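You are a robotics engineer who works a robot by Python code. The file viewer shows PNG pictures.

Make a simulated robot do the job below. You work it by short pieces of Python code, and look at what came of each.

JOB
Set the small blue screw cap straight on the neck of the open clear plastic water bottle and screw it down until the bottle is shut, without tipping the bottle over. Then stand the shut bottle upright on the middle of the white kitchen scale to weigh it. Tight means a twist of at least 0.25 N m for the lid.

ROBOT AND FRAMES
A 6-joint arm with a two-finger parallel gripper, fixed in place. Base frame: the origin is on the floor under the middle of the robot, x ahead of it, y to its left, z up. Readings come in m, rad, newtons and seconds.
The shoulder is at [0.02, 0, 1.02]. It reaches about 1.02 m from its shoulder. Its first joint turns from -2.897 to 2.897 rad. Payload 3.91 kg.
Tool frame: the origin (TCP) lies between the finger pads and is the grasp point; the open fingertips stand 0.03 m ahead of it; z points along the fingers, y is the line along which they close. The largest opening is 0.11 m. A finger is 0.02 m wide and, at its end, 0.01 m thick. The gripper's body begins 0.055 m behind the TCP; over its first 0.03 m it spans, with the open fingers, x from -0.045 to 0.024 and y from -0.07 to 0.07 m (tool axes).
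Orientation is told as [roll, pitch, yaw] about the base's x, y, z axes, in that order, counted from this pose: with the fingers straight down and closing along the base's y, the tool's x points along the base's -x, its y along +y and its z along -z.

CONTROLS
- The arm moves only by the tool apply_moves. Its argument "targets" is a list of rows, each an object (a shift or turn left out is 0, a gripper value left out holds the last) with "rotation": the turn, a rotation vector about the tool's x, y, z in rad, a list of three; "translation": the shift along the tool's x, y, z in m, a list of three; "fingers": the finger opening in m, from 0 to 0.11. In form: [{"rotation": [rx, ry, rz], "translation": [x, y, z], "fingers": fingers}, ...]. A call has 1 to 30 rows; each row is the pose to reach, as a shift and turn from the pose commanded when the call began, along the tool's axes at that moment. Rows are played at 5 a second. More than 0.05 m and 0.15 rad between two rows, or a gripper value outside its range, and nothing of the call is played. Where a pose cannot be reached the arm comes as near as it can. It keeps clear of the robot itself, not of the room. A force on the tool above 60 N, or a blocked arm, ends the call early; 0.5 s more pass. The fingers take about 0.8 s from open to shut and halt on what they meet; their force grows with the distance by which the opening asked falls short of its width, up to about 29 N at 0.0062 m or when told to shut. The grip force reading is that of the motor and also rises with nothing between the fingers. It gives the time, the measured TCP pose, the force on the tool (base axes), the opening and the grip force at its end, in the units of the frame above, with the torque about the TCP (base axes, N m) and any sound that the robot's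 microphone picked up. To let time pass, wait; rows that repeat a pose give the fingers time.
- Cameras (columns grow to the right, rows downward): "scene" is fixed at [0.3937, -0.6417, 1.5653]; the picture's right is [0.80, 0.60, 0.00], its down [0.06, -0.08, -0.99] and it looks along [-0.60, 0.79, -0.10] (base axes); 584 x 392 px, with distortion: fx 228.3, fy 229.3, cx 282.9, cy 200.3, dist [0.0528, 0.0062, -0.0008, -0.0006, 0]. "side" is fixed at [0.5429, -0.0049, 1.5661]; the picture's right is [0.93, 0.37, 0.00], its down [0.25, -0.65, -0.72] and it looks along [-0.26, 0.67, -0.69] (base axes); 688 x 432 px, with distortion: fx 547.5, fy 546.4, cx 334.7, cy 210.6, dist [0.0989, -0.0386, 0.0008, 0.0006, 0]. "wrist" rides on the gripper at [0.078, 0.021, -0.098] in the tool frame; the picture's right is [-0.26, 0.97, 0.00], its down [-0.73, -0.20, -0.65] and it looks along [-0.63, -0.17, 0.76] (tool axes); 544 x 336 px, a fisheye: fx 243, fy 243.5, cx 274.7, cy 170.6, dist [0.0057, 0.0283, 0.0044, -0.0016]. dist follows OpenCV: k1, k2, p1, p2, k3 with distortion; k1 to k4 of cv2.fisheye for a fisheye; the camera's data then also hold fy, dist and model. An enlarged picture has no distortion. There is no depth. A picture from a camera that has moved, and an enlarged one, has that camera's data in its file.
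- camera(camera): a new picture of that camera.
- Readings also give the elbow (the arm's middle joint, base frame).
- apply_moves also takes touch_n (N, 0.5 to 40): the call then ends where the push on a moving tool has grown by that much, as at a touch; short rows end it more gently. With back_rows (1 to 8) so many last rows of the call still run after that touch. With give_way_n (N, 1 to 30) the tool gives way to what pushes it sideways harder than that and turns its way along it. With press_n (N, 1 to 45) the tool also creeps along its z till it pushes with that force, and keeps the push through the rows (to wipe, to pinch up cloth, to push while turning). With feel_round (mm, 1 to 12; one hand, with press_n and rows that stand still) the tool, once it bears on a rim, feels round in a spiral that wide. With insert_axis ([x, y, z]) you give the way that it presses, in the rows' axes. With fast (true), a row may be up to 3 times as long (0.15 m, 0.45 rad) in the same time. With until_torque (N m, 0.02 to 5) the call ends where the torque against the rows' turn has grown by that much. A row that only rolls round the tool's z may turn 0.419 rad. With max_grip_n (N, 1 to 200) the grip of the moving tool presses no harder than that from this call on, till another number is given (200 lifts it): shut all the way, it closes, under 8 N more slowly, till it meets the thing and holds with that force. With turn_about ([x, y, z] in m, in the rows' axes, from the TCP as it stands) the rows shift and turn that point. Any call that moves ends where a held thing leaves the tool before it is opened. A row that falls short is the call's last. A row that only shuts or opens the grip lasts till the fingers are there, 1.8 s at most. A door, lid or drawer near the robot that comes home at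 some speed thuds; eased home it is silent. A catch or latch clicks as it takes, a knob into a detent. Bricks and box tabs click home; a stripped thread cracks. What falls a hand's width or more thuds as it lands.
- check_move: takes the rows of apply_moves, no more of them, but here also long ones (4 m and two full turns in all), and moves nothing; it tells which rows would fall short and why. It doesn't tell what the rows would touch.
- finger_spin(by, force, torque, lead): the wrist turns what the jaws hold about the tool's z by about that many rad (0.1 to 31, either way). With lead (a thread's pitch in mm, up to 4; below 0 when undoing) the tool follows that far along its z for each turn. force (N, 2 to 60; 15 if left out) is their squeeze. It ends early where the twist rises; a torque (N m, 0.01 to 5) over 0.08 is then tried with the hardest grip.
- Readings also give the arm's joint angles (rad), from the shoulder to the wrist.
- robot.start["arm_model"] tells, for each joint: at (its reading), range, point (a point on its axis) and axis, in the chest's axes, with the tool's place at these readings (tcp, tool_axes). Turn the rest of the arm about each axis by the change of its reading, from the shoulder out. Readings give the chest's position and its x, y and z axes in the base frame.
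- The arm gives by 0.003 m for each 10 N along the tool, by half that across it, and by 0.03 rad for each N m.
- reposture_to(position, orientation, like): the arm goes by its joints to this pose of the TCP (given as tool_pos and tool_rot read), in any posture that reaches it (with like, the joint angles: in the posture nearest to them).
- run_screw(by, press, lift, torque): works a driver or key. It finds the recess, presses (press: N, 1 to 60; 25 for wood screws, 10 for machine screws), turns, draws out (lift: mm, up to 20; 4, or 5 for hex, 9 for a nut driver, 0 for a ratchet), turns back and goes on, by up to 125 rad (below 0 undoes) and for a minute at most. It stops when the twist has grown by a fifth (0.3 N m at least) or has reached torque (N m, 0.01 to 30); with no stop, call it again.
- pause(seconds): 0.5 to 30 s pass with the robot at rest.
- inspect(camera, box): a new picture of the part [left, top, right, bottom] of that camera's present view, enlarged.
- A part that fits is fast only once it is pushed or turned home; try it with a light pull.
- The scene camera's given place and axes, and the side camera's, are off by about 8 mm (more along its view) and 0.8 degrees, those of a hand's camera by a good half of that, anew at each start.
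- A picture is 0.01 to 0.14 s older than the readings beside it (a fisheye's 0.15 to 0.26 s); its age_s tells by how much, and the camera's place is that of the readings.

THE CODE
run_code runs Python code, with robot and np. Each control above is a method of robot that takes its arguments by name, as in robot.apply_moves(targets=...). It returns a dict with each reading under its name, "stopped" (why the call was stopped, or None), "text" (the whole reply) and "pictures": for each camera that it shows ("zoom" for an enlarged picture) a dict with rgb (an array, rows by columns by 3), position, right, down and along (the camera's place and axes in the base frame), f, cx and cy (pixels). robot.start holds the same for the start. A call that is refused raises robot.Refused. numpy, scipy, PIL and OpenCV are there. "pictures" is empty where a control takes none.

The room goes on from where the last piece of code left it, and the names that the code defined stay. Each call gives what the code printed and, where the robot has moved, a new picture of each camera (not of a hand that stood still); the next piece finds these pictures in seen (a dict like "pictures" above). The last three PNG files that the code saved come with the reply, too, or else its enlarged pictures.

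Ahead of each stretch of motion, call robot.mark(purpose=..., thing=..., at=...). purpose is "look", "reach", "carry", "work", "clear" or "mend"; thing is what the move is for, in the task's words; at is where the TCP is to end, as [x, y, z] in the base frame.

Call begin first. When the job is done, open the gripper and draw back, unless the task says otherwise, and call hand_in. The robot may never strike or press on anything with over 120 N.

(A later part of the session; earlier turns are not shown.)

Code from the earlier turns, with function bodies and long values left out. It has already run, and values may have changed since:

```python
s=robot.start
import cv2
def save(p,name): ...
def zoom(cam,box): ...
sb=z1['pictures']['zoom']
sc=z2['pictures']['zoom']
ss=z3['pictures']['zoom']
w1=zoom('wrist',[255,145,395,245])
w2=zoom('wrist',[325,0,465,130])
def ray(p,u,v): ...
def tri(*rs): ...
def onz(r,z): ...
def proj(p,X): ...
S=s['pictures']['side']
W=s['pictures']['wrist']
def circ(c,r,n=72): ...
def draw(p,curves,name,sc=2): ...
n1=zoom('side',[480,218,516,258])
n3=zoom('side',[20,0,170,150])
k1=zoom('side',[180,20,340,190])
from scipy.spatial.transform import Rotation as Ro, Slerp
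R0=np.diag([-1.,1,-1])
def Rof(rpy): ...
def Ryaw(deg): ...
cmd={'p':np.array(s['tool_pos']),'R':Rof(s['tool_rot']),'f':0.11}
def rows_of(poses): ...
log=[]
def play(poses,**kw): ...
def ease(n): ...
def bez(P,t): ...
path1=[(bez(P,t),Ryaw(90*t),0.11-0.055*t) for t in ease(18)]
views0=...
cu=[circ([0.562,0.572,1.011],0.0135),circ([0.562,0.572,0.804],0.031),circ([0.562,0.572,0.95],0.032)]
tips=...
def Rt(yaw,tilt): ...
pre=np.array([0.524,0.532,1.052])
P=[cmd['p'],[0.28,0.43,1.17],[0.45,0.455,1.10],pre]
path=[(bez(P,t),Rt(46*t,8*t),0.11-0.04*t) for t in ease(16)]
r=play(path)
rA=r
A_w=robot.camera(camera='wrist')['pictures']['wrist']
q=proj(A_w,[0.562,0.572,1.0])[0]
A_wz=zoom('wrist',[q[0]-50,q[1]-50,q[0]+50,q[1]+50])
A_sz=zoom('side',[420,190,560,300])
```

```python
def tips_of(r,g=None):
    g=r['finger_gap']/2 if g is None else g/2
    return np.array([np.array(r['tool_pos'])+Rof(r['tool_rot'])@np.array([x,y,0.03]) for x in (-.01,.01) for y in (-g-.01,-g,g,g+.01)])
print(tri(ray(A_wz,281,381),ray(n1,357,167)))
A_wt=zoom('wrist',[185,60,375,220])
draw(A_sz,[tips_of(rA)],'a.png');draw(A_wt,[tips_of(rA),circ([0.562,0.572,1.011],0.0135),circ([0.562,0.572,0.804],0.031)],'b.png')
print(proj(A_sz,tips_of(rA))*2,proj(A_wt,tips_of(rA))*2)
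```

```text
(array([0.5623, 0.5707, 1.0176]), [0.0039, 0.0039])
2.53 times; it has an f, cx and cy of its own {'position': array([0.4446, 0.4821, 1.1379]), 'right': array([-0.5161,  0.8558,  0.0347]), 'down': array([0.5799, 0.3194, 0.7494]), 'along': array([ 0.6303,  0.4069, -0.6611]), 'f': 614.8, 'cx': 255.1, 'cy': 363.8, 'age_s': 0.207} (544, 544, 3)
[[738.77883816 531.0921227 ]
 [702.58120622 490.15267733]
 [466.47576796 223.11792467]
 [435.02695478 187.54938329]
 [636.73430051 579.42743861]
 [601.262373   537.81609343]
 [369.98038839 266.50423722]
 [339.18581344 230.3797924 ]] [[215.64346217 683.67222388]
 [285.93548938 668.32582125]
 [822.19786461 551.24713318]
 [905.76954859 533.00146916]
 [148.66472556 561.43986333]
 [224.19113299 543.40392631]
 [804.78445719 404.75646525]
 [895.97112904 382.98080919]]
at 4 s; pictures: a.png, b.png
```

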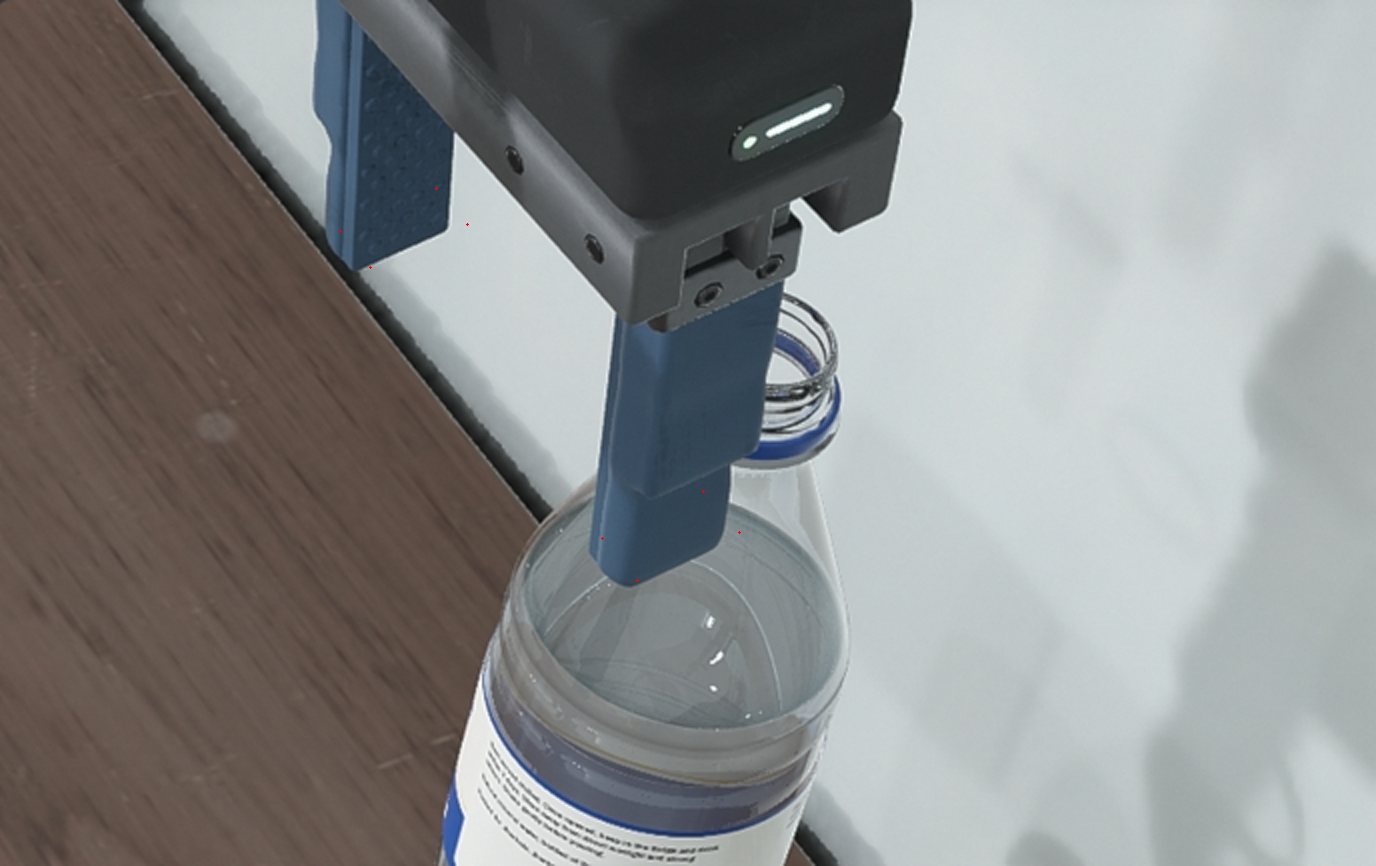

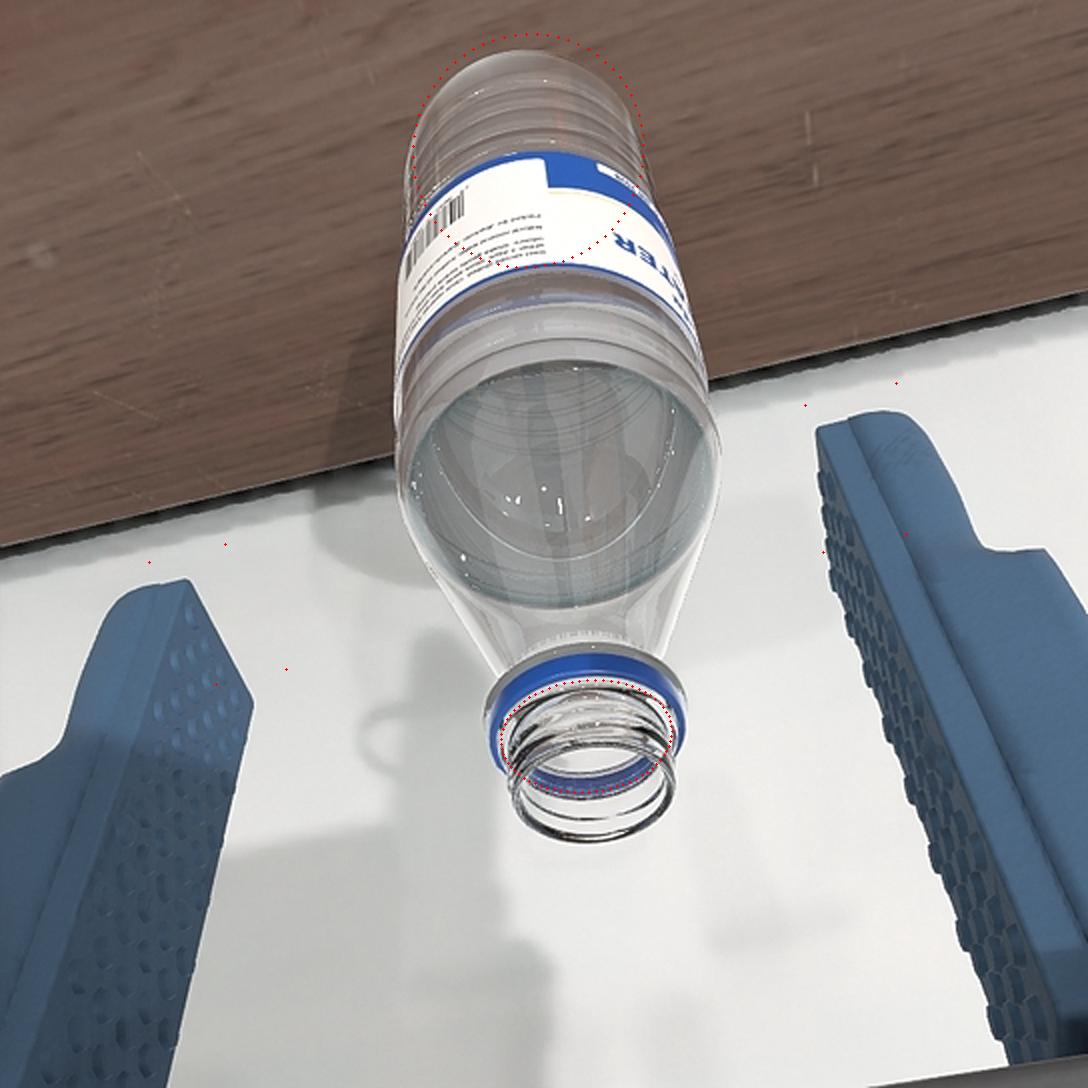

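```python
def zq(cam,box,r=None):
    p=robot.inspect(camera=cam,box=box)['pictures']['zoom']; p['cam']=cam; return p
for p in views0+[w1,w2,A_wz,A_wt,W,A_w]: p['cam']='wrist'
for p in [sb,sc,ss,n1,n3,A_sz,S]: p['cam']='side'
viewsA=[zq('wrist',b) for b in ([90,20,210,140],[170,0,290,120],[280,0,400,110],[380,0,500,100])]
viewsS=[zq('side',b) for b in ([250,250,410,350],[280,330,440,430],[420,330,580,430],[350,200,480,290],[360,270,480,350])]+[ss,sb]
def rect(p,x0,y0,n,res,z):
    g=np.mgrid[0:n,0:n]; X=np.c_[x0+g[1].ravel()*res,y0+g[0].ravel()*res,np.full(n*n,z)]
    q=proj(p,X).astype(np.float32).reshape(n,n,2)
    im=p['rgb'].astype(np.float32)
    wood=((im[...,0]>im[...,1]*1.08)&(im[...,0]>im[...,2]*1.08)&(im[...,0]>50)).astype(np.uint8)
    wood=cv2.erode(cv2.morphologyEx(wood,cv2.MORPH_CLOSE,np.ones((5,5))),np.ones((5,5)))
    gq=cv2.remap(cv2.GaussianBlur(im.mean(2),(0,0),0.7),q[...,0],q[...,1],cv2.INTER_LINEAR)
    m=cv2.remap(wood,q[...,0],q[...,1],cv2.INTER_NEAREST)
    m=m*(((X-p['position'])@p['along']>0.02)&(X[:,0]+X[:,1]>0.67)).reshape(n,n)
    gq=np.log(gq+5);return cv2.GaussianBlur(gq,(0,0),1.0)-cv2.GaussianBlur(gq,(0,0),6),m
def match(p1,p2,z=0.802,c=lambda p:p,T=60,Sr=24,thr=0.6):
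    res=0.0006;n=1400;x0,y0=-0.05,0.15
    a,ma=rect(c(p1),x0,y0,n,res,z);b,mb=rect(c(p2),x0,y0,n,res,z);out=[]
    for i in range(Sr,n-T-Sr,45):
        for j in range(Sr,n-T-Sr,45):
            if ma[i-8:i+T+8,j-8:j+T+8].min()==0 or mb[i-16:i+T+16,j-16:j+T+16].min()==0: continue
            R=cv2.matchTemplate(b[i-Sr:i+T+Sr,j-Sr:j+T+Sr],a[i:i+T,j:j+T],cv2.TM_CCOEFF_NORMED)
            _,mx,_,(u,v)=cv2.minMaxLoc(R)
            if mx<thr or min(u,v)<1 or max(u,v)>=2*Sr: continue
            gx=(R[v,u+1]-R[v,u-1])/2;gy=(R[v+1,u]-R[v-1,u])/2
            H=np.array([[R[v,u+1]+R[v,u-1]-2*mx,(R[v+1,u+1]+R[v-1,u-1]-R[v+1,u-1]-R[v-1,u+1])/4],[0,R[v+1,u]+R[v-1,u]-2*mx]]);H[1,0]=H[0,1]
            d=np.clip(-np.linalg.solve(H,[gx,gy]),-1,1)
            X1=np.array([x0+(j+T/2)*res,y0+(i+T/2)*res,z]);X2=X1+np.array([u-Sr+d[0],v-Sr+d[1],0])*res
            out.append((p1,proj(c(p1),X1)[0],p2,proj(c(p2),X2)[0],mx))
    return out
import time;t0=time.time()
_rc={}
_rect=rect
def rect(p,*a):
    k=(id(p['rgb']),tuple(np.round(p['position'],5)),a)
    if k not in _rc:_rc[k]=_rect(p,*a)
    return _rc[k]
M=[]
for G1,G2 in ((views0+[w1],viewsS),(viewsA,viewsS),(views0+[w1],viewsA)):
    k=len(M)
    for p1 in G1:
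        for p2 in G2: M+=match(p1,p2)
    print(len(M)-k,time.time()-t0)
```

```text
159 1.7603552341461182
73 2.421579360961914
102 2.5296194553375244
at 4 s; pictures: 052_zoom.png, 053_zoom.png, 054_zoom.png
```

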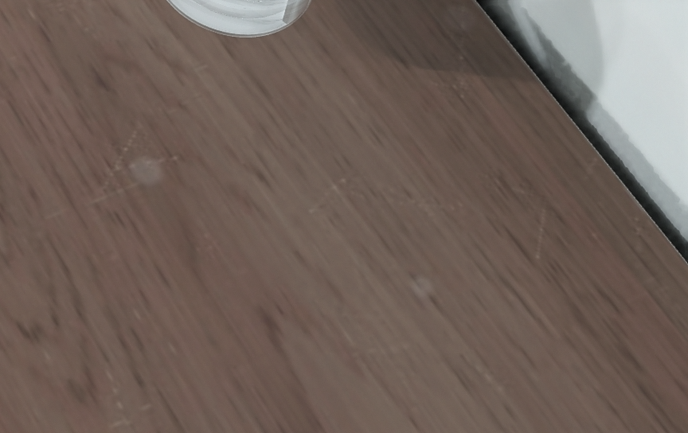

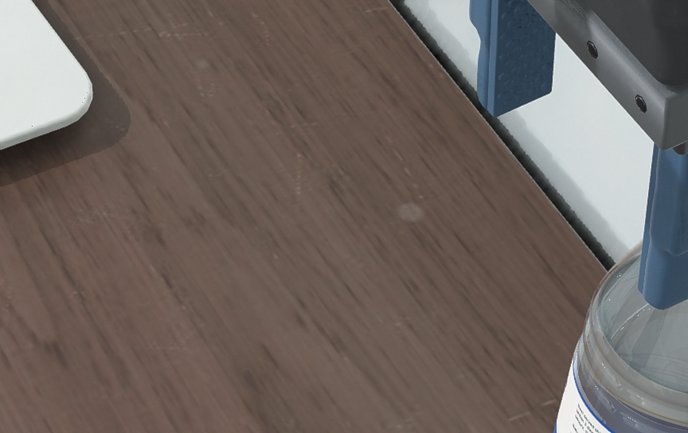

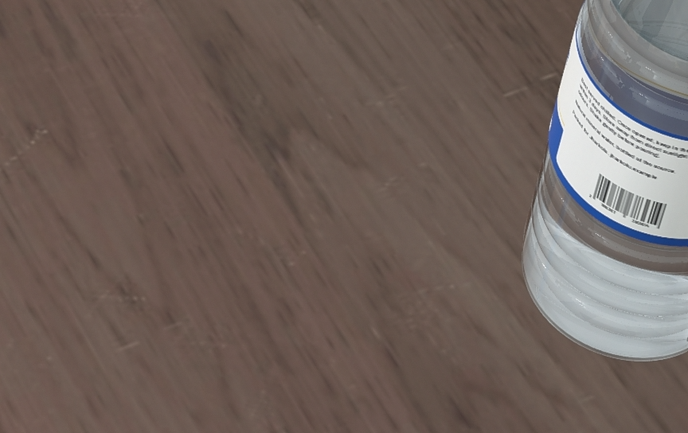

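```python
from scipy.optimize import least_squares
h=lambda u,v:((u+.5)/2-.5,(v+.5)/2-.5)
# (picture, reading, sx, sy, uv)
F=[(A_wt,rA,1,-1,h(189,579)),(A_wt,rA,-1,-1,h(254,703)),(A_wt,rA,1,1,h(816,428)),(A_sz,rA,1,1,h(355,270)),(A_sz,rA,-1,1,h(447,231)),
   (n3,s,1,1,h(903,511)),(n3,s,-1,1,h(974,529)),(views0[1],s,1,1,(441,270)),(views0[1],s,-1,1,(441,412))]
PT=[[(A_wz,(281,381)),(n1,(357,167))],[(ss,(226,309)),(w2,(83,363))],[(ss,(279,161)),(w2,(253,279))]]
stations=[s,rA]
def st_of(p):
    return int(np.argmin([np.linalg.norm(np.array(r['tool_pos'])+Rof(r['tool_rot'])@[0.078,0.021,-0.098]-p['position']) for r in stations]))
def corr(p,x=None):
    x=X if x is None else x
    R=np.array([p['right'],p['down'],p['along']]).T; q=dict(p)
    v=x[0:6] if p['cam']=='wrist' else x[6:12]
    pos=p['position']+R@v[:3]; R=R@Ro.from_rotvec(v[3:]).as_matrix()
    if p['cam']=='wrist':
        k=st_of(p)
        if 16+6*k<len(x):
            e=x[16+6*k:22+6*k]; c=np.array(stations[k]['tool_pos']);E=Ro.from_rotvec(e[3:]).as_matrix()
            pos=c+e[:3]+E@(pos-c);R=E@R
    q['position']=pos;q['right'],q['down'],q['along']=R.T
    return q
def resid(x,show=False):
    cache={}
    def c(p):
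        if id(p) not in cache: cache[id(p)]=corr(p,x)
        return cache[id(p)]
    rm=np.array([(onz(ray(c(a),*ua),x[12])-onz(ray(c(b),*ub),x[12]))[:2] for a,ua,b,ub,_ in M])
    rm=rm@np.array([[1,1],[-1,1]])/2**.5/np.array([0.0015,0.0006])
    rr=np.sign(rm)*np.sqrt(np.log1p(rm**2))
    rf=[]
    for p,r,sx,sy,uv in F:
        Xp=np.array(r['tool_pos'])+Rof(r['tool_rot'])@[sx*(0.01+x[13]),sy*(r['finger_gap']/2+x[14]),0.03+x[15]]
        o,d=ray(c(p),*uv);rf.append(np.cross(Xp-o,d)/0.0006)
    rp=[]
    for obs in PT:
        rs=[ray(c(p),*uv) for p,uv in obs];(o1,d1),(o2,d2)=rs[:2];nn=np.cross(d1,d2);rp.append((o1-o2)@nn/np.linalg.norm(nn)/0.0005)
    pr=np.r_[x[0:3]/0.004,x[3:6]/0.007,x[6:9]/0.008,x[9:12]/0.012,x[13:16]/0.0007,(x[16:].reshape(-1,6)/[.0005,.0005,.0005,.001,.001,.001]).ravel()]
    if show: print('med',np.median(abs(rm),0),'F',np.linalg.norm(rf,axis=1).round(1),'P',np.round(rp,1))
    return np.r_[rr.ravel(),np.ravel(rf),rp,pr]
X=np.zeros(16+12);X[12]=0.802
so=least_squares(resid,X,x_scale=0.001);X=so.x;resid(X,True)
np.set_printoptions(suppress=True,precision=4,linewidth=150)
print(X);print(np.sqrt(np.diag(np.linalg.inv(so.jac.T@so.jac))))
for obs in PT: print(tri(*[ray(corr(p),*uv) for p,uv in obs]))
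print('cap',tri(ray(corr(sc),340,209),ray(corr(w1),112,184)))
```

```text
med [0.06724496 0.10959083] F [0.4 0.4 0.6 1.4 0.6 0.2 0.2 0.7 0.9] P [ 0.9 -1.3  0.6]
[-0.0003 -0.0041  0.0076 -0.0017  0.0087  0.0054  0.003  -0.0012  0.0038 -0.001   0.0011 -0.0092  0.8007 -0.0004  0.0009 -0.0003  0.0004 -0.0005
  0.0002  0.0005 -0.0008  0.0009 -0.0006  0.0001 -0.0004 -0.0006  0.0004 -0.0009]
[0.0005 0.0007 0.0008 0.0011 0.0013 0.0014 0.0016 0.001  0.0009 0.001  0.0019 0.001  0.001  0.0002 0.0003 0.0007 0.0004 0.0004 0.0004 0.0009 0.0009
 0.0008 0.0004 0.0004 0.0004 0.0009 0.0009 0.0008]
(array([0.5639, 0.5759, 1.0124]), [0.0002, 0.0002])
(array([0.1768, 0.5883, 0.8215]), [0.0003, 0.0003])
(array([0.1498, 0.7115, 0.8183]), [0.0001, 0.0001])
cap (array([0.4174, 0.3909, 0.8115]), [0.0002, 0.0002])
at 4 s; pictures: none, as the robot has not moved
```

```python
B=np.array([0.5639,0.5759])
cu=[circ([*B,1.0124],0.0133),circ([*B,0.996],0.0172),circ([*B,0.804],0.031)]
draw(corr(A_wz),cu,'a.png');draw(corr(n1),cu,'b.png');draw(corr(A_wt),cu,'c.png')
# scale's corners from its straight edges
def line(p,a,b,z): 
    A=onz(ray(corr(p),*a),z);Bq=onz(ray(corr(p),*b),z);return np.cross([A[0],A[1],1],[Bq[0],Bq[1],1])
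L=[line(w2,(222,160),(385,295),0.8185),line(w2,(386,328),(238,476),0.8185),line(w2,(203,479),(54,393),0.8185),line(w2,(50,365),(181,166),0.8185)]
cs=np.array([np.cross(L[i],L[(i+1)%4]) for i in range(4)]);cs=cs[:,:2]/cs[:,2:];print(cs,cs.mean(0),np.linalg.norm(cs-np.roll(cs,1,0),axis=1))
```

```text
[[0.202  0.8269]
 [0.3295 0.7141]
 [0.1846 0.5523]
 [0.0569 0.6638]] [0.1932 0.6893] [0.2183 0.1703 0.2171 0.1695]
at 4 s; pictures: a.png, b.png, c.png
```

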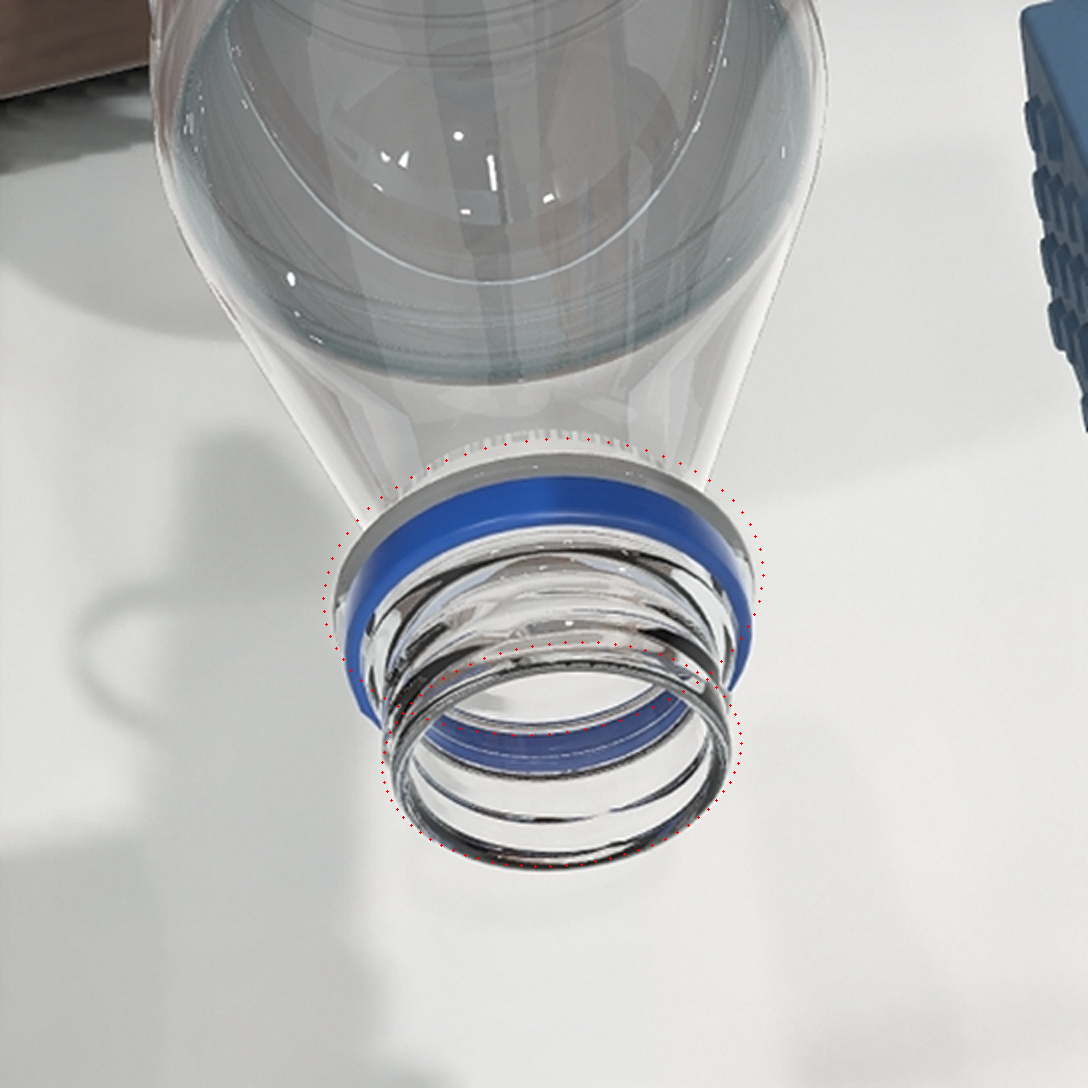

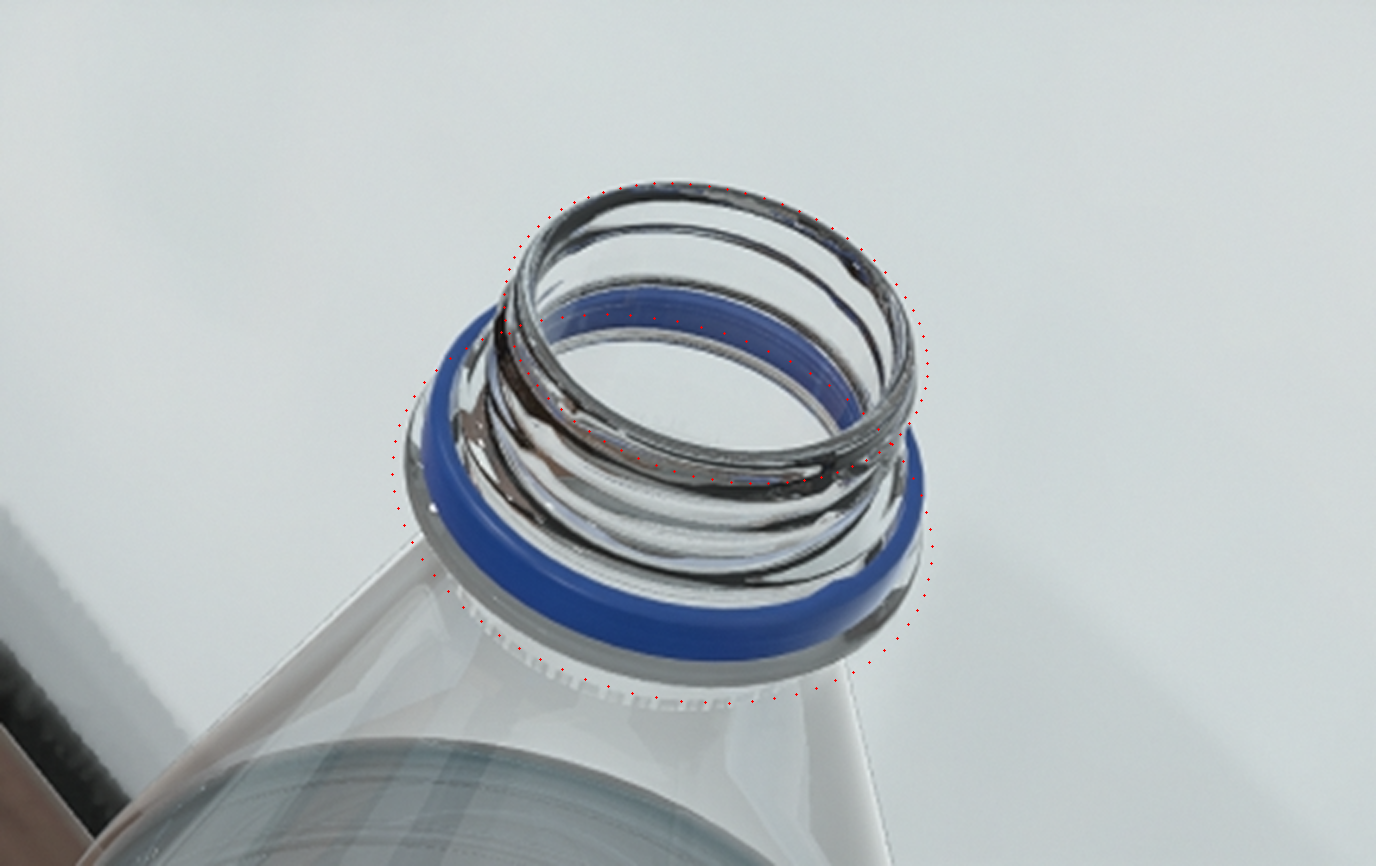

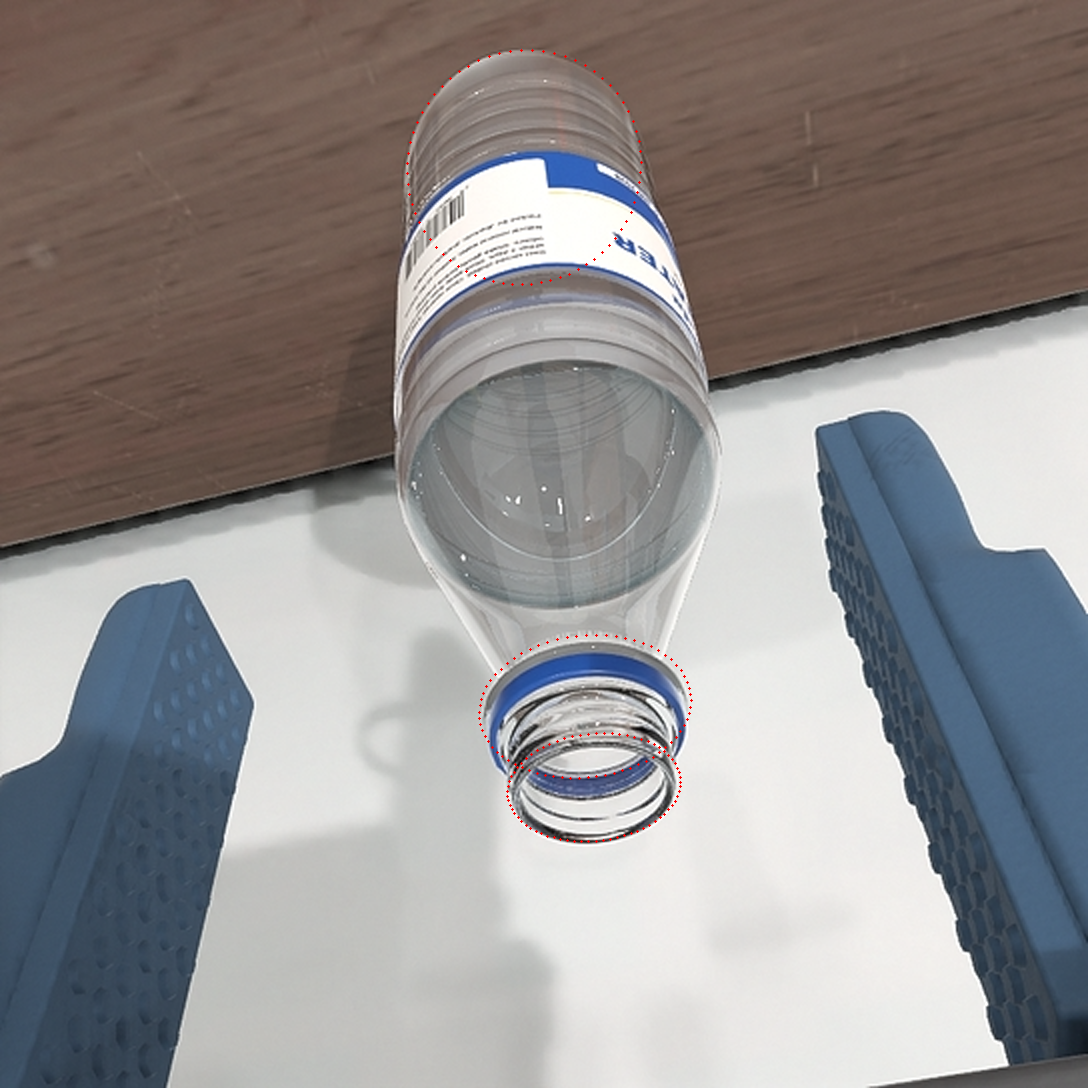

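```python
cmd['p']=np.array(rA['tool_pos'])
G=np.array([0.562,0.574,1.0175])
P=[cmd['p'],[0.553,0.565,1.035],G]
path=[(bez(P,t),Rt(46,8),0.07-0.018*t) for t in ease(6)]
robot.mark(purpose='reach',thing='water bottle',at=G.tolist())
r=play(path)
if r['stopped'] is None and np.linalg.norm(np.array(r['tool_pos'])-G)<0.003:
    r=play([(G,Rt(46,8),0.0)],max_grip_n=22)
    p=zoom('wrist',[215,70,335,190])
```

```text
time: 5.7
tool_pos: [0.5624, 0.573, 1.0173]
tool_rot: [0.003, -0.138, 0.801]
contact_force: [0.2, -0.4, 0.3]
moment: [0.01, -0.02, 0.01]
finger_gap: 0.051
grasp_force: 0.0
joint angles: [-0.812, 1.1, 0.0, 0.44, 0.002, 1.464, 0.01]
elbow: [0.2669, 0.2621, 1.2382]
joints allow a turn about the tool's z of: [2.967, -2.967]
chest position: [0.0005, 0.0002, 1.0202]
chest axes: [[1.0, 0.0, 0.0], [0.0, 1.0, 0.0], [0.0, 0.0, 1.0]]
time: 7.0
tool_pos: [0.5626, 0.5729, 1.0173]
tool_rot: [0.003, -0.138, 0.801]
contact_force: [0.6, 0.3, 0.6]
mean force: [-0.19, 0.01, 0.26]
moment: [0.01, 0.01, 0.01]
finger_gap: 0.0264
grasp_force: 20.2
joint angles: [-0.812, 1.1, 0.0, 0.44, 0.002, 1.464, 0.01]
elbow: [0.2669, 0.2621, 1.2382]
joints allow a turn about the tool's z of: [2.967, -2.967]
chest position: [0.0005, 0.0002, 1.0202]
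chest axes: [[1.0, 0.0, 0.0], [0.0, 1.0, 0.0], [0.0, 0.0, 1.0]]
4.19 times; it has an f, cx and cy of its own {'position': array([0.4837, 0.5219, 1.1037]), 'right': array([-0.5161,  0.8556,  0.0395]), 'down': array([0.5819, 0.3164, 0.7492]), 'along': array([ 0.6285,  0.4096, -0.6612]), 'f': 1018.6, 'cx': 270.3, 'cy': 457.8, 'age_s': 0.218} (544, 544, 3)
at 7 s; pictures: scene, wrist, side, 057_zoom.png
```

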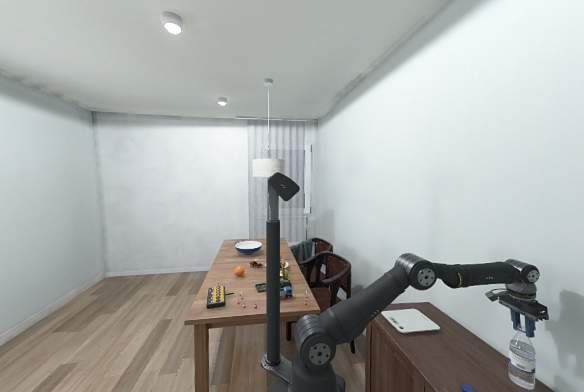

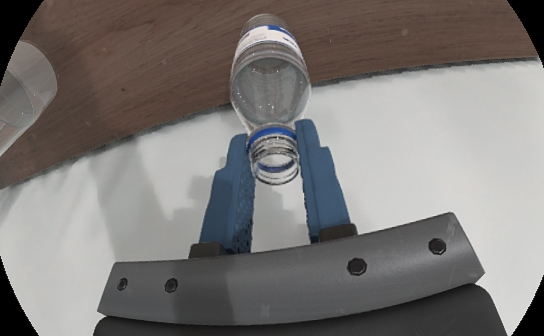

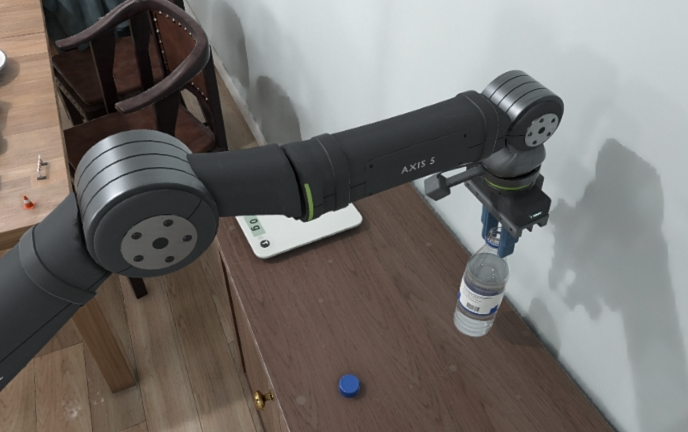

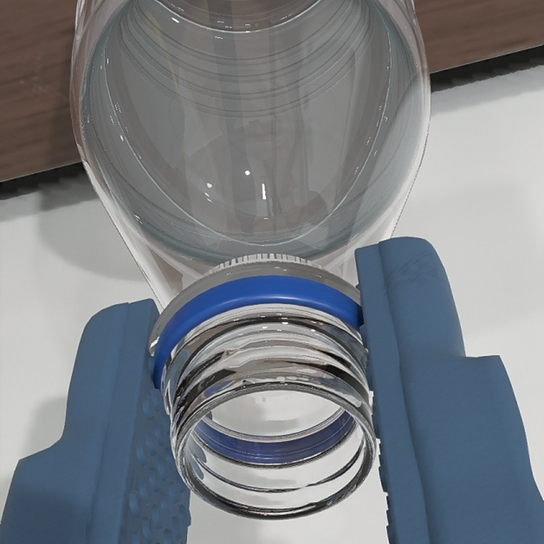

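```python
G2=np.array([0.378,0.568,1.0175])
robot.mark(purpose='carry',thing='water bottle',at=G2.tolist())
P=[G,G+[0,0,0.03],G+[-0.03,0,0.025],G2+[0.03,0,0.025],G2+[0,0,0.025],G2+[0,0,0.008]]
path=[(bez(P,t),Rt(46,8),None) for t in ease(16)]
r=play(path)
p=zoom('wrist',[215,70,335,190])
p=zoom('side',[280,190,430,320])
```

```text
time: 10.5
tool_pos: [0.3793, 0.5682, 1.0245]
tool_rot: [0.003, -0.138, 0.801]
contact_force: [0.7, -0.1, -4.6]
moment: [0.0, -0.01, -0.01]
finger_gap: 0.0263
grasp_force: 20.2
joint angles: [-1.014, 0.742, 0.0, 1.065, -0.028, 1.201, 0.222]
elbow: [0.1573, 0.2229, 1.3519]
joints allow a turn about the tool's z of: [2.793, -3.142]
chest position: [0.0006, 0.0003, 1.0202]
chest axes: [[1.0, 0.0, -0.0001], [0.0, 1.0, -0.0001], [0.0001, 0.0001, 1.0]]
4.19 times; it has an f, cx and cy of its own {'position': array([0.2995, 0.5166, 1.1097]), 'right': array([-0.5178,  0.8547,  0.0381]), 'down': array([0.582 , 0.3192, 0.7479]), 'along': array([ 0.6271,  0.4094, -0.6627]), 'f': 1018.6, 'cx': 270.3, 'cy': 457.8, 'age_s': 0.206} (544, 544, 3)
3.34 times; it has an f, cx and cy of its own {'position': array([ 0.5429, -0.0049,  1.5661]), 'right': array([0.9309, 0.3653, 0.    ]), 'down': array([ 0.2535, -0.6459, -0.7201]), 'along': array([-0.2631,  0.6703, -0.6939]), 'f': 1827.7, 'cx': 276.5, 'cy': 68.7, 'age_s': 0.023} (433, 688, 3)
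at 11 s; pictures: scene, wrist, side, 060_zoom.png, 061_zoom.png
```

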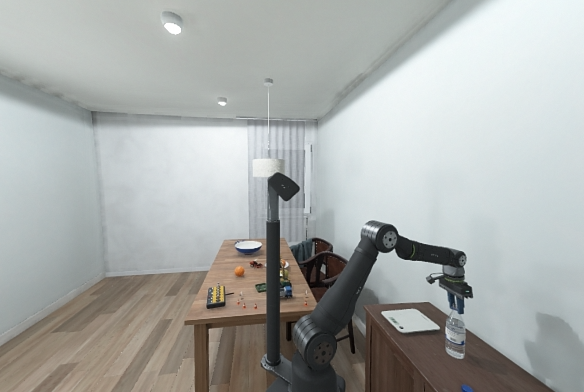

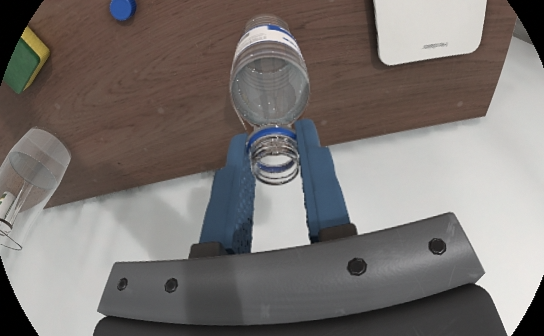

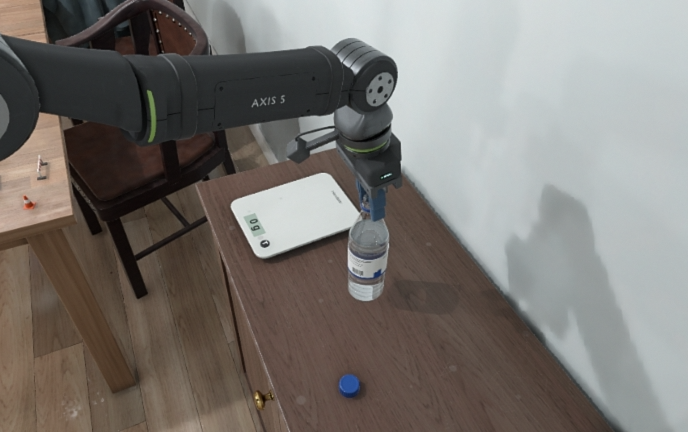

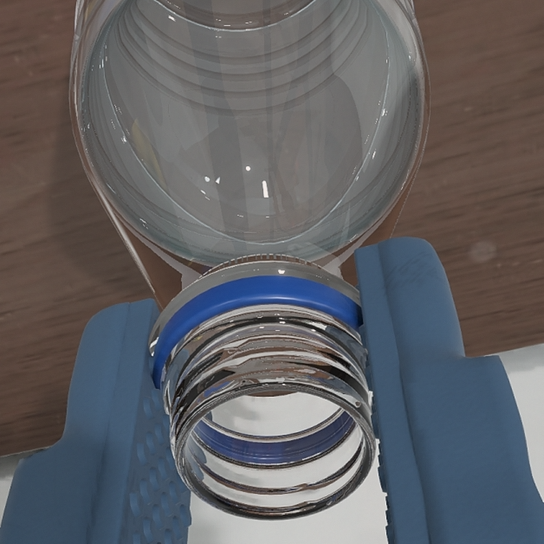

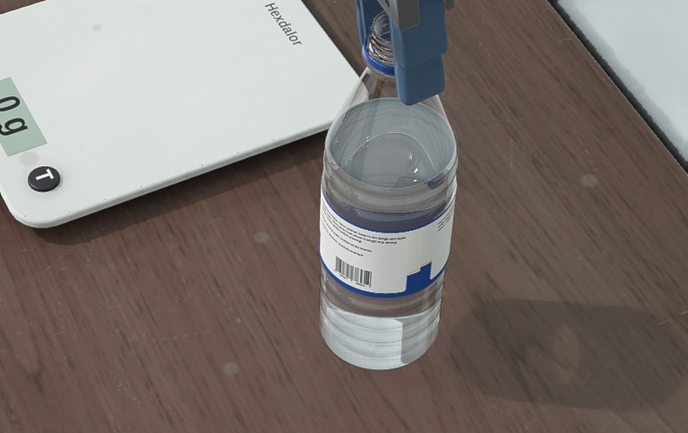

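```python
r=play([(G2+[0,0,0.004],Rt(46,8),None),(G2+[0,0,0.001],Rt(46,8),None),(G2+[0,0,-0.0005],Rt(46,8),None)])
if r['contact_force'][2]>-2:
    robot.mark(purpose='clear',thing='water bottle',at=G2.tolist())
    rB=play([(cmd['p'],Rt(46,8),0.056)])
    B_s=zq('side',[280,190,430,320])
    viewsB=[zq('wrist',b) for b in ([90,0,210,120],[90,80,210,200],[150,0,270,120],[300,20,420,140],[390,20,510,130])]
    B_wt=zq('wrist',[185,0,375,200])
    B_wz=zq('wrist',[235,115,315,195])
```

```text
time: 11.3
tool_pos: [0.3792, 0.5672, 1.0169]
tool_rot: [0.003, -0.138, 0.801]
contact_force: [0.7, 0.1, -3.1]
moment: [0.01, -0.07, -0.02]
finger_gap: 0.0263
grasp_force: 19.7
joint angles: [-1.014, 0.747, 0.0, 1.075, -0.028, 1.183, 0.222]
elbow: [0.1619, 0.2236, 1.3495]
joints allow a turn about the tool's z of: [2.793, -3.142]
chest position: [0.0006, 0.0003, 1.0202]
chest axes: [[1.0, 0.0, -0.0001], [0.0, 1.0, -0.0001], [0.0001, 0.0001, 1.0]]
at 11 s; pictures: scene, wrist, side
```

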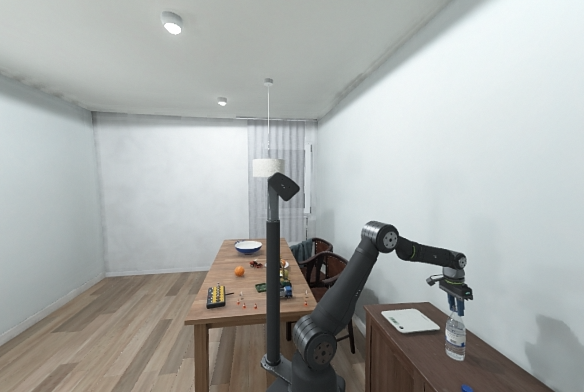

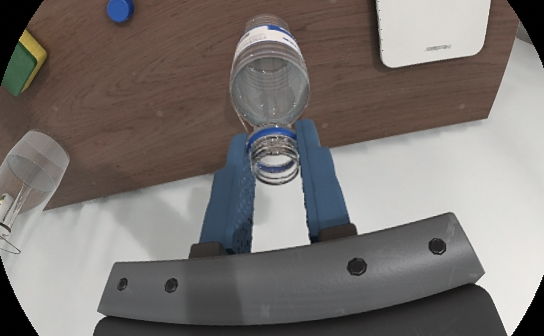

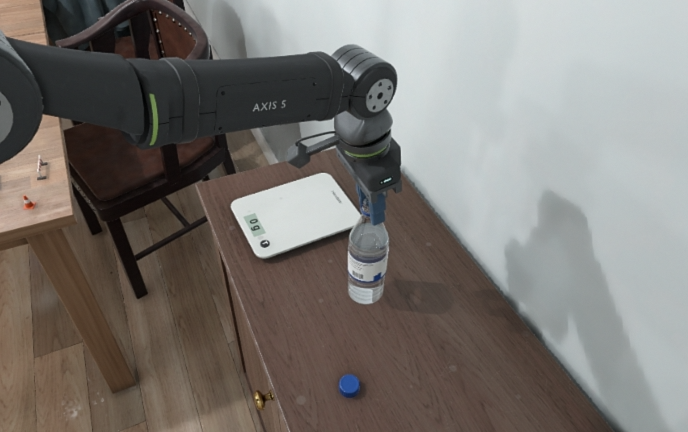

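```python
r=play([(G2+[0,0,-0.0015],Rt(46,8),None)])
robot.mark(purpose='clear',thing='water bottle',at=cmd['p'].tolist())
rB=play([(cmd['p'],Rt(46,8),0.056)])
B_s=zq('side',[280,190,430,320])
viewsB=[zq('wrist',b) for b in ([90,0,210,120],[90,80,210,200],[150,0,270,120],[300,20,420,140],[390,20,510,130])]
B_wt=zq('wrist',[185,0,375,200])
B_wz=zq('wrist',[235,115,315,195])
```

```text
time: 11.6
tool_pos: [0.3788, 0.5672, 1.0169]
tool_rot: [0.003, -0.138, 0.801]
contact_force: [0.5, 0.2, -0.8]
moment: [-0.04, 0.0, 0.04]
finger_gap: 0.0263
grasp_force: 19.9
joint angles: [-1.014, 0.747, 0.0, 1.075, -0.028, 1.183, 0.222]
elbow: [0.1619, 0.2236, 1.3495]
joints allow a turn about the tool's z of: [2.793, -3.142]
chest position: [0.0005, 0.0002, 1.0202]
chest axes: [[1.0, 0.0, 0.0], [0.0, 1.0, 0.0], [0.0, 0.0, 1.0]]
time: 12.4
tool_pos: [0.3801, 0.5668, 1.0153]
tool_rot: [0.003, -0.138, 0.801]
contact_force: [0.4, 0.3, -0.7]
mean force: [-0.14, 0.08, 0.42]
moment: [0.02, 0.01, 0.02]
finger_gap: 0.0563
grasp_force: 0.1
joint angles: [-1.014, 0.749, 0.0, 1.077, -0.028, 1.182, 0.222]
elbow: [0.1589, 0.2241, 1.3457]
joints allow a turn about the tool's z of: [2.793, -3.142]
chest position: [0.0005, 0.0002, 1.0202]
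chest axes: [[1.0, 0.0, 0.0], [0.0, 1.0, 0.0], [0.0, 0.0, 1.0]]
at 12 s; pictures: scene, wrist, side, 072_zoom.png, 073_zoom.png, 074_zoom.png
```

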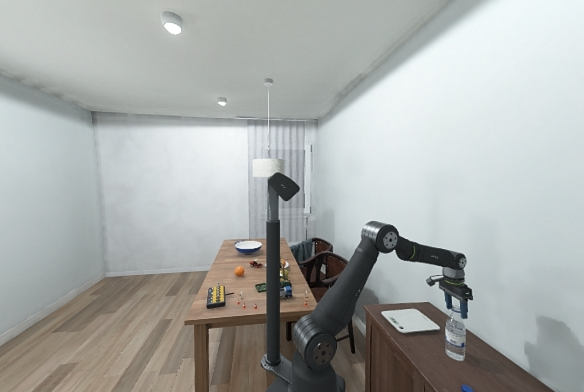

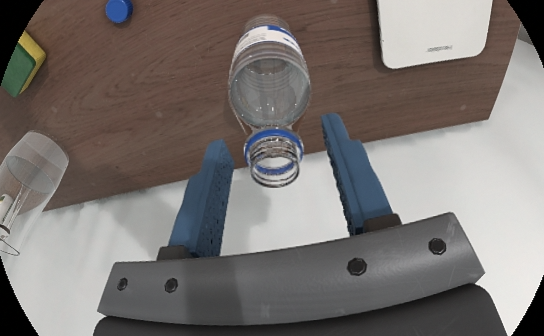

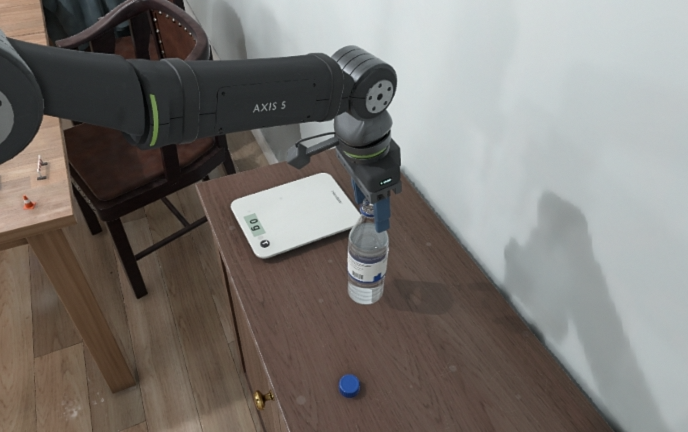

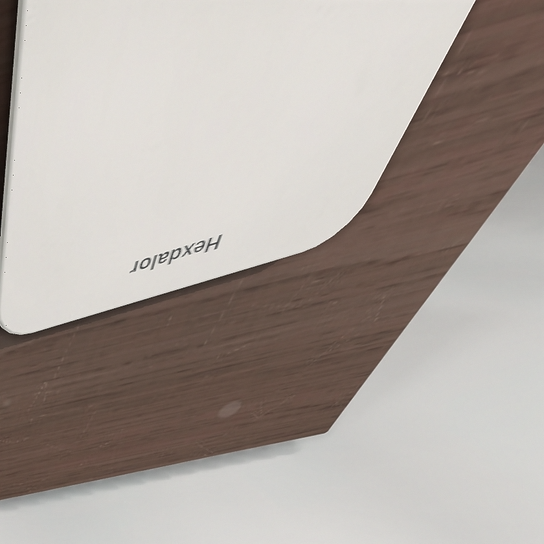

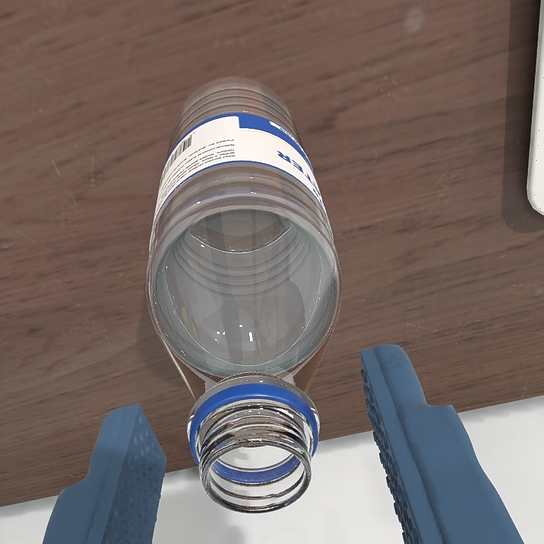

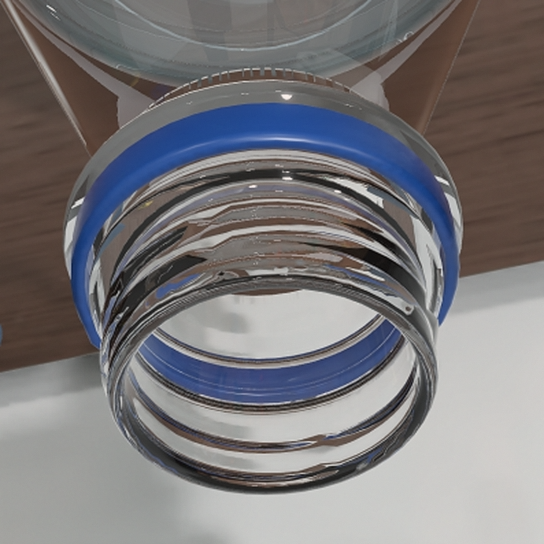

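```python
stations=[s,rA,rB]
X=np.r_[X,np.zeros(6)]
for p1 in viewsB:
    for p2 in viewsS+views0: M+=match(p1,p2,z=0.8005,c=corr,thr=0.7)
print(len(M))
F+=[(B_wt,rB,1,-1,(140,404)),(B_wt,rB,-1,-1,(166,459)),(B_wt,rB,1,1,(359.5,351))]
so=least_squares(resid,X,x_scale=0.001,max_nfev=15);X=so.x;resid(X,True);print(X)
print('mouth',onz(ray(corr(B_wz),273,384),1.013))
cap=tri(ray(corr(sc),340,209),ray(corr(w1),112,184))[0];print('cap',cap)
cmd['p']=np.array(rB['tool_pos'])
H=np.array([cap[0],cap[1],0.868])
p0=cmd['p'].copy()
P=[p0,p0+[-0.03,-0.035,0.06],[0.39,0.43,1.09],[cap[0],cap[1],0.99],H]
def sm(t,a,b): 
    u=np.clip((t-a)/(b-a),0,1);return 0.5*u+0.5*u*u*(3-2*u)
path=[(bez(P,t),Rt(46+89*sm(t,0.2,1),8-8*sm(t,0.1,0.8)),0.056) for t in ease(20)]
def steps(path):
    q=[(cmd['p'],cmd['R'],0)]+path
    return max(np.linalg.norm(np.array(a[0])-b[0]) for a,b in zip(q,q[1:])),max(Ro.from_matrix(a[1].T@b[1]).magnitude() for a,b in zip(q,q[1:]))
print(steps(path)); print(np.array([a[0] for a in path]))
```

```text
493
med [0.0634 0.0879] F [1.4 1.5 1.  1.3 0.6 0.4 0.4 0.2 0.6 1.6 1.4 1.8] P [ 0.8 -1.3  0.5]
[-0.0013 -0.0045  0.0076 -0.0018  0.0088  0.0054  0.0032 -0.0012  0.003  -0.0012  0.0008 -0.0091  0.8008 -0.0004  0.0007 -0.0004  0.0009 -0.0001
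  0.0005  0.0005 -0.001   0.0008 -0.0008  0.0006 -0.     -0.0009  0.0002 -0.0008  0.0002 -0.0011 -0.0007  0.0002  0.0003 -0.    ]
mouth [0.3799 0.5678 1.013 ]
cap [0.4176 0.3903 0.8115]
(np.float64(0.021973893276131997), 0.15370415610776442)
[[0.3771 0.5626 1.0218]
 [0.3742 0.5567 1.0291]
 [0.3719 0.5488 1.0367]
 [0.3705 0.539  1.044 ]
 [0.3703 0.5271 1.0503]
 [0.3715 0.5134 1.0548]
 [0.3741 0.4985 1.0568]
 [0.3779 0.4827 1.0557]
 [0.3827 0.4669 1.0511]
 [0.388  0.4516 1.0428]
 [0.3936 0.4375 1.0308]
 [0.3991 0.4251 1.0155]
 [0.404  0.4147 0.9975]
 [0.4083 0.4064 0.9777]
 [0.4117 0.4001 0.9569]
 [0.4142 0.3957 0.9361]
 [0.4159 0.3929 0.9161]
 [0.417  0.3912 0.8978]
 [0.4175 0.3905 0.8816]
 [0.4176 0.3903 0.868 ]]
at 12 s; pictures: none, as the robot has not moved
```

```python
path=[(bez(P,t),Rt(46+89*np.clip((t-0.12)/0.88,0,1),8-8*sm(t,0.1,0.8)),0.056) for t in ease(17)]
print(steps(path))
robot.mark(purpose='reach',thing='blue screw cap',at=[cap[0],cap[1],0.833])
rC=play(path)
Cw=robot.camera(camera='wrist')['pictures']['wrist'];Cw['cam']='wrist'
stations=[s,rA,rB,rC];X=np.r_[X,np.zeros(6)]
viewsC=[zq('wrist',b) for b in ([60,40,220,200],[180,0,380,200],[340,20,500,180],[230,130,340,240])]
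q=proj(corr(Cw),cap)[0]
C_wz=zq('wrist',[q[0]-40,q[1]-40,q[0]+40,q[1]+40])
C_sz=zq('side',[300,320,400,420])
q=proj(corr(S),[0.38,0.568,1.005])[0]
C_sm=zq('side',[q[0]-25,q[1]-25,q[0]+25,q[1]+25])
```

```text
(np.float64(0.025780786109552437), 0.13463459960849614)
time: 16.2
tool_pos: [0.4165, 0.3903, 0.8659]
tool_rot: [0.002, -0.005, 2.357]
contact_force: [0.6, -0.1, -0.1]
moment: [0.04, 0.0, 0.02]
finger_gap: 0.0563
grasp_force: 0.0
joint angles: [-0.777, 0.754, 0.0, 1.499, 0.007, 0.892, -1.583]
elbow: [0.21, 0.1869, 1.3453]
joints allow a turn about the tool's z of: [4.538, -1.396]
chest position: [0.0005, 0.0002, 1.0202]
chest axes: [[1.0, 0.0, 0.0], [0.0, 1.0, 0.0], [0.0, 0.0, 1.0]]
at 16 s; pictures: scene, wrist, side, 082_zoom.png, 083_zoom.png, 084_zoom.png
```

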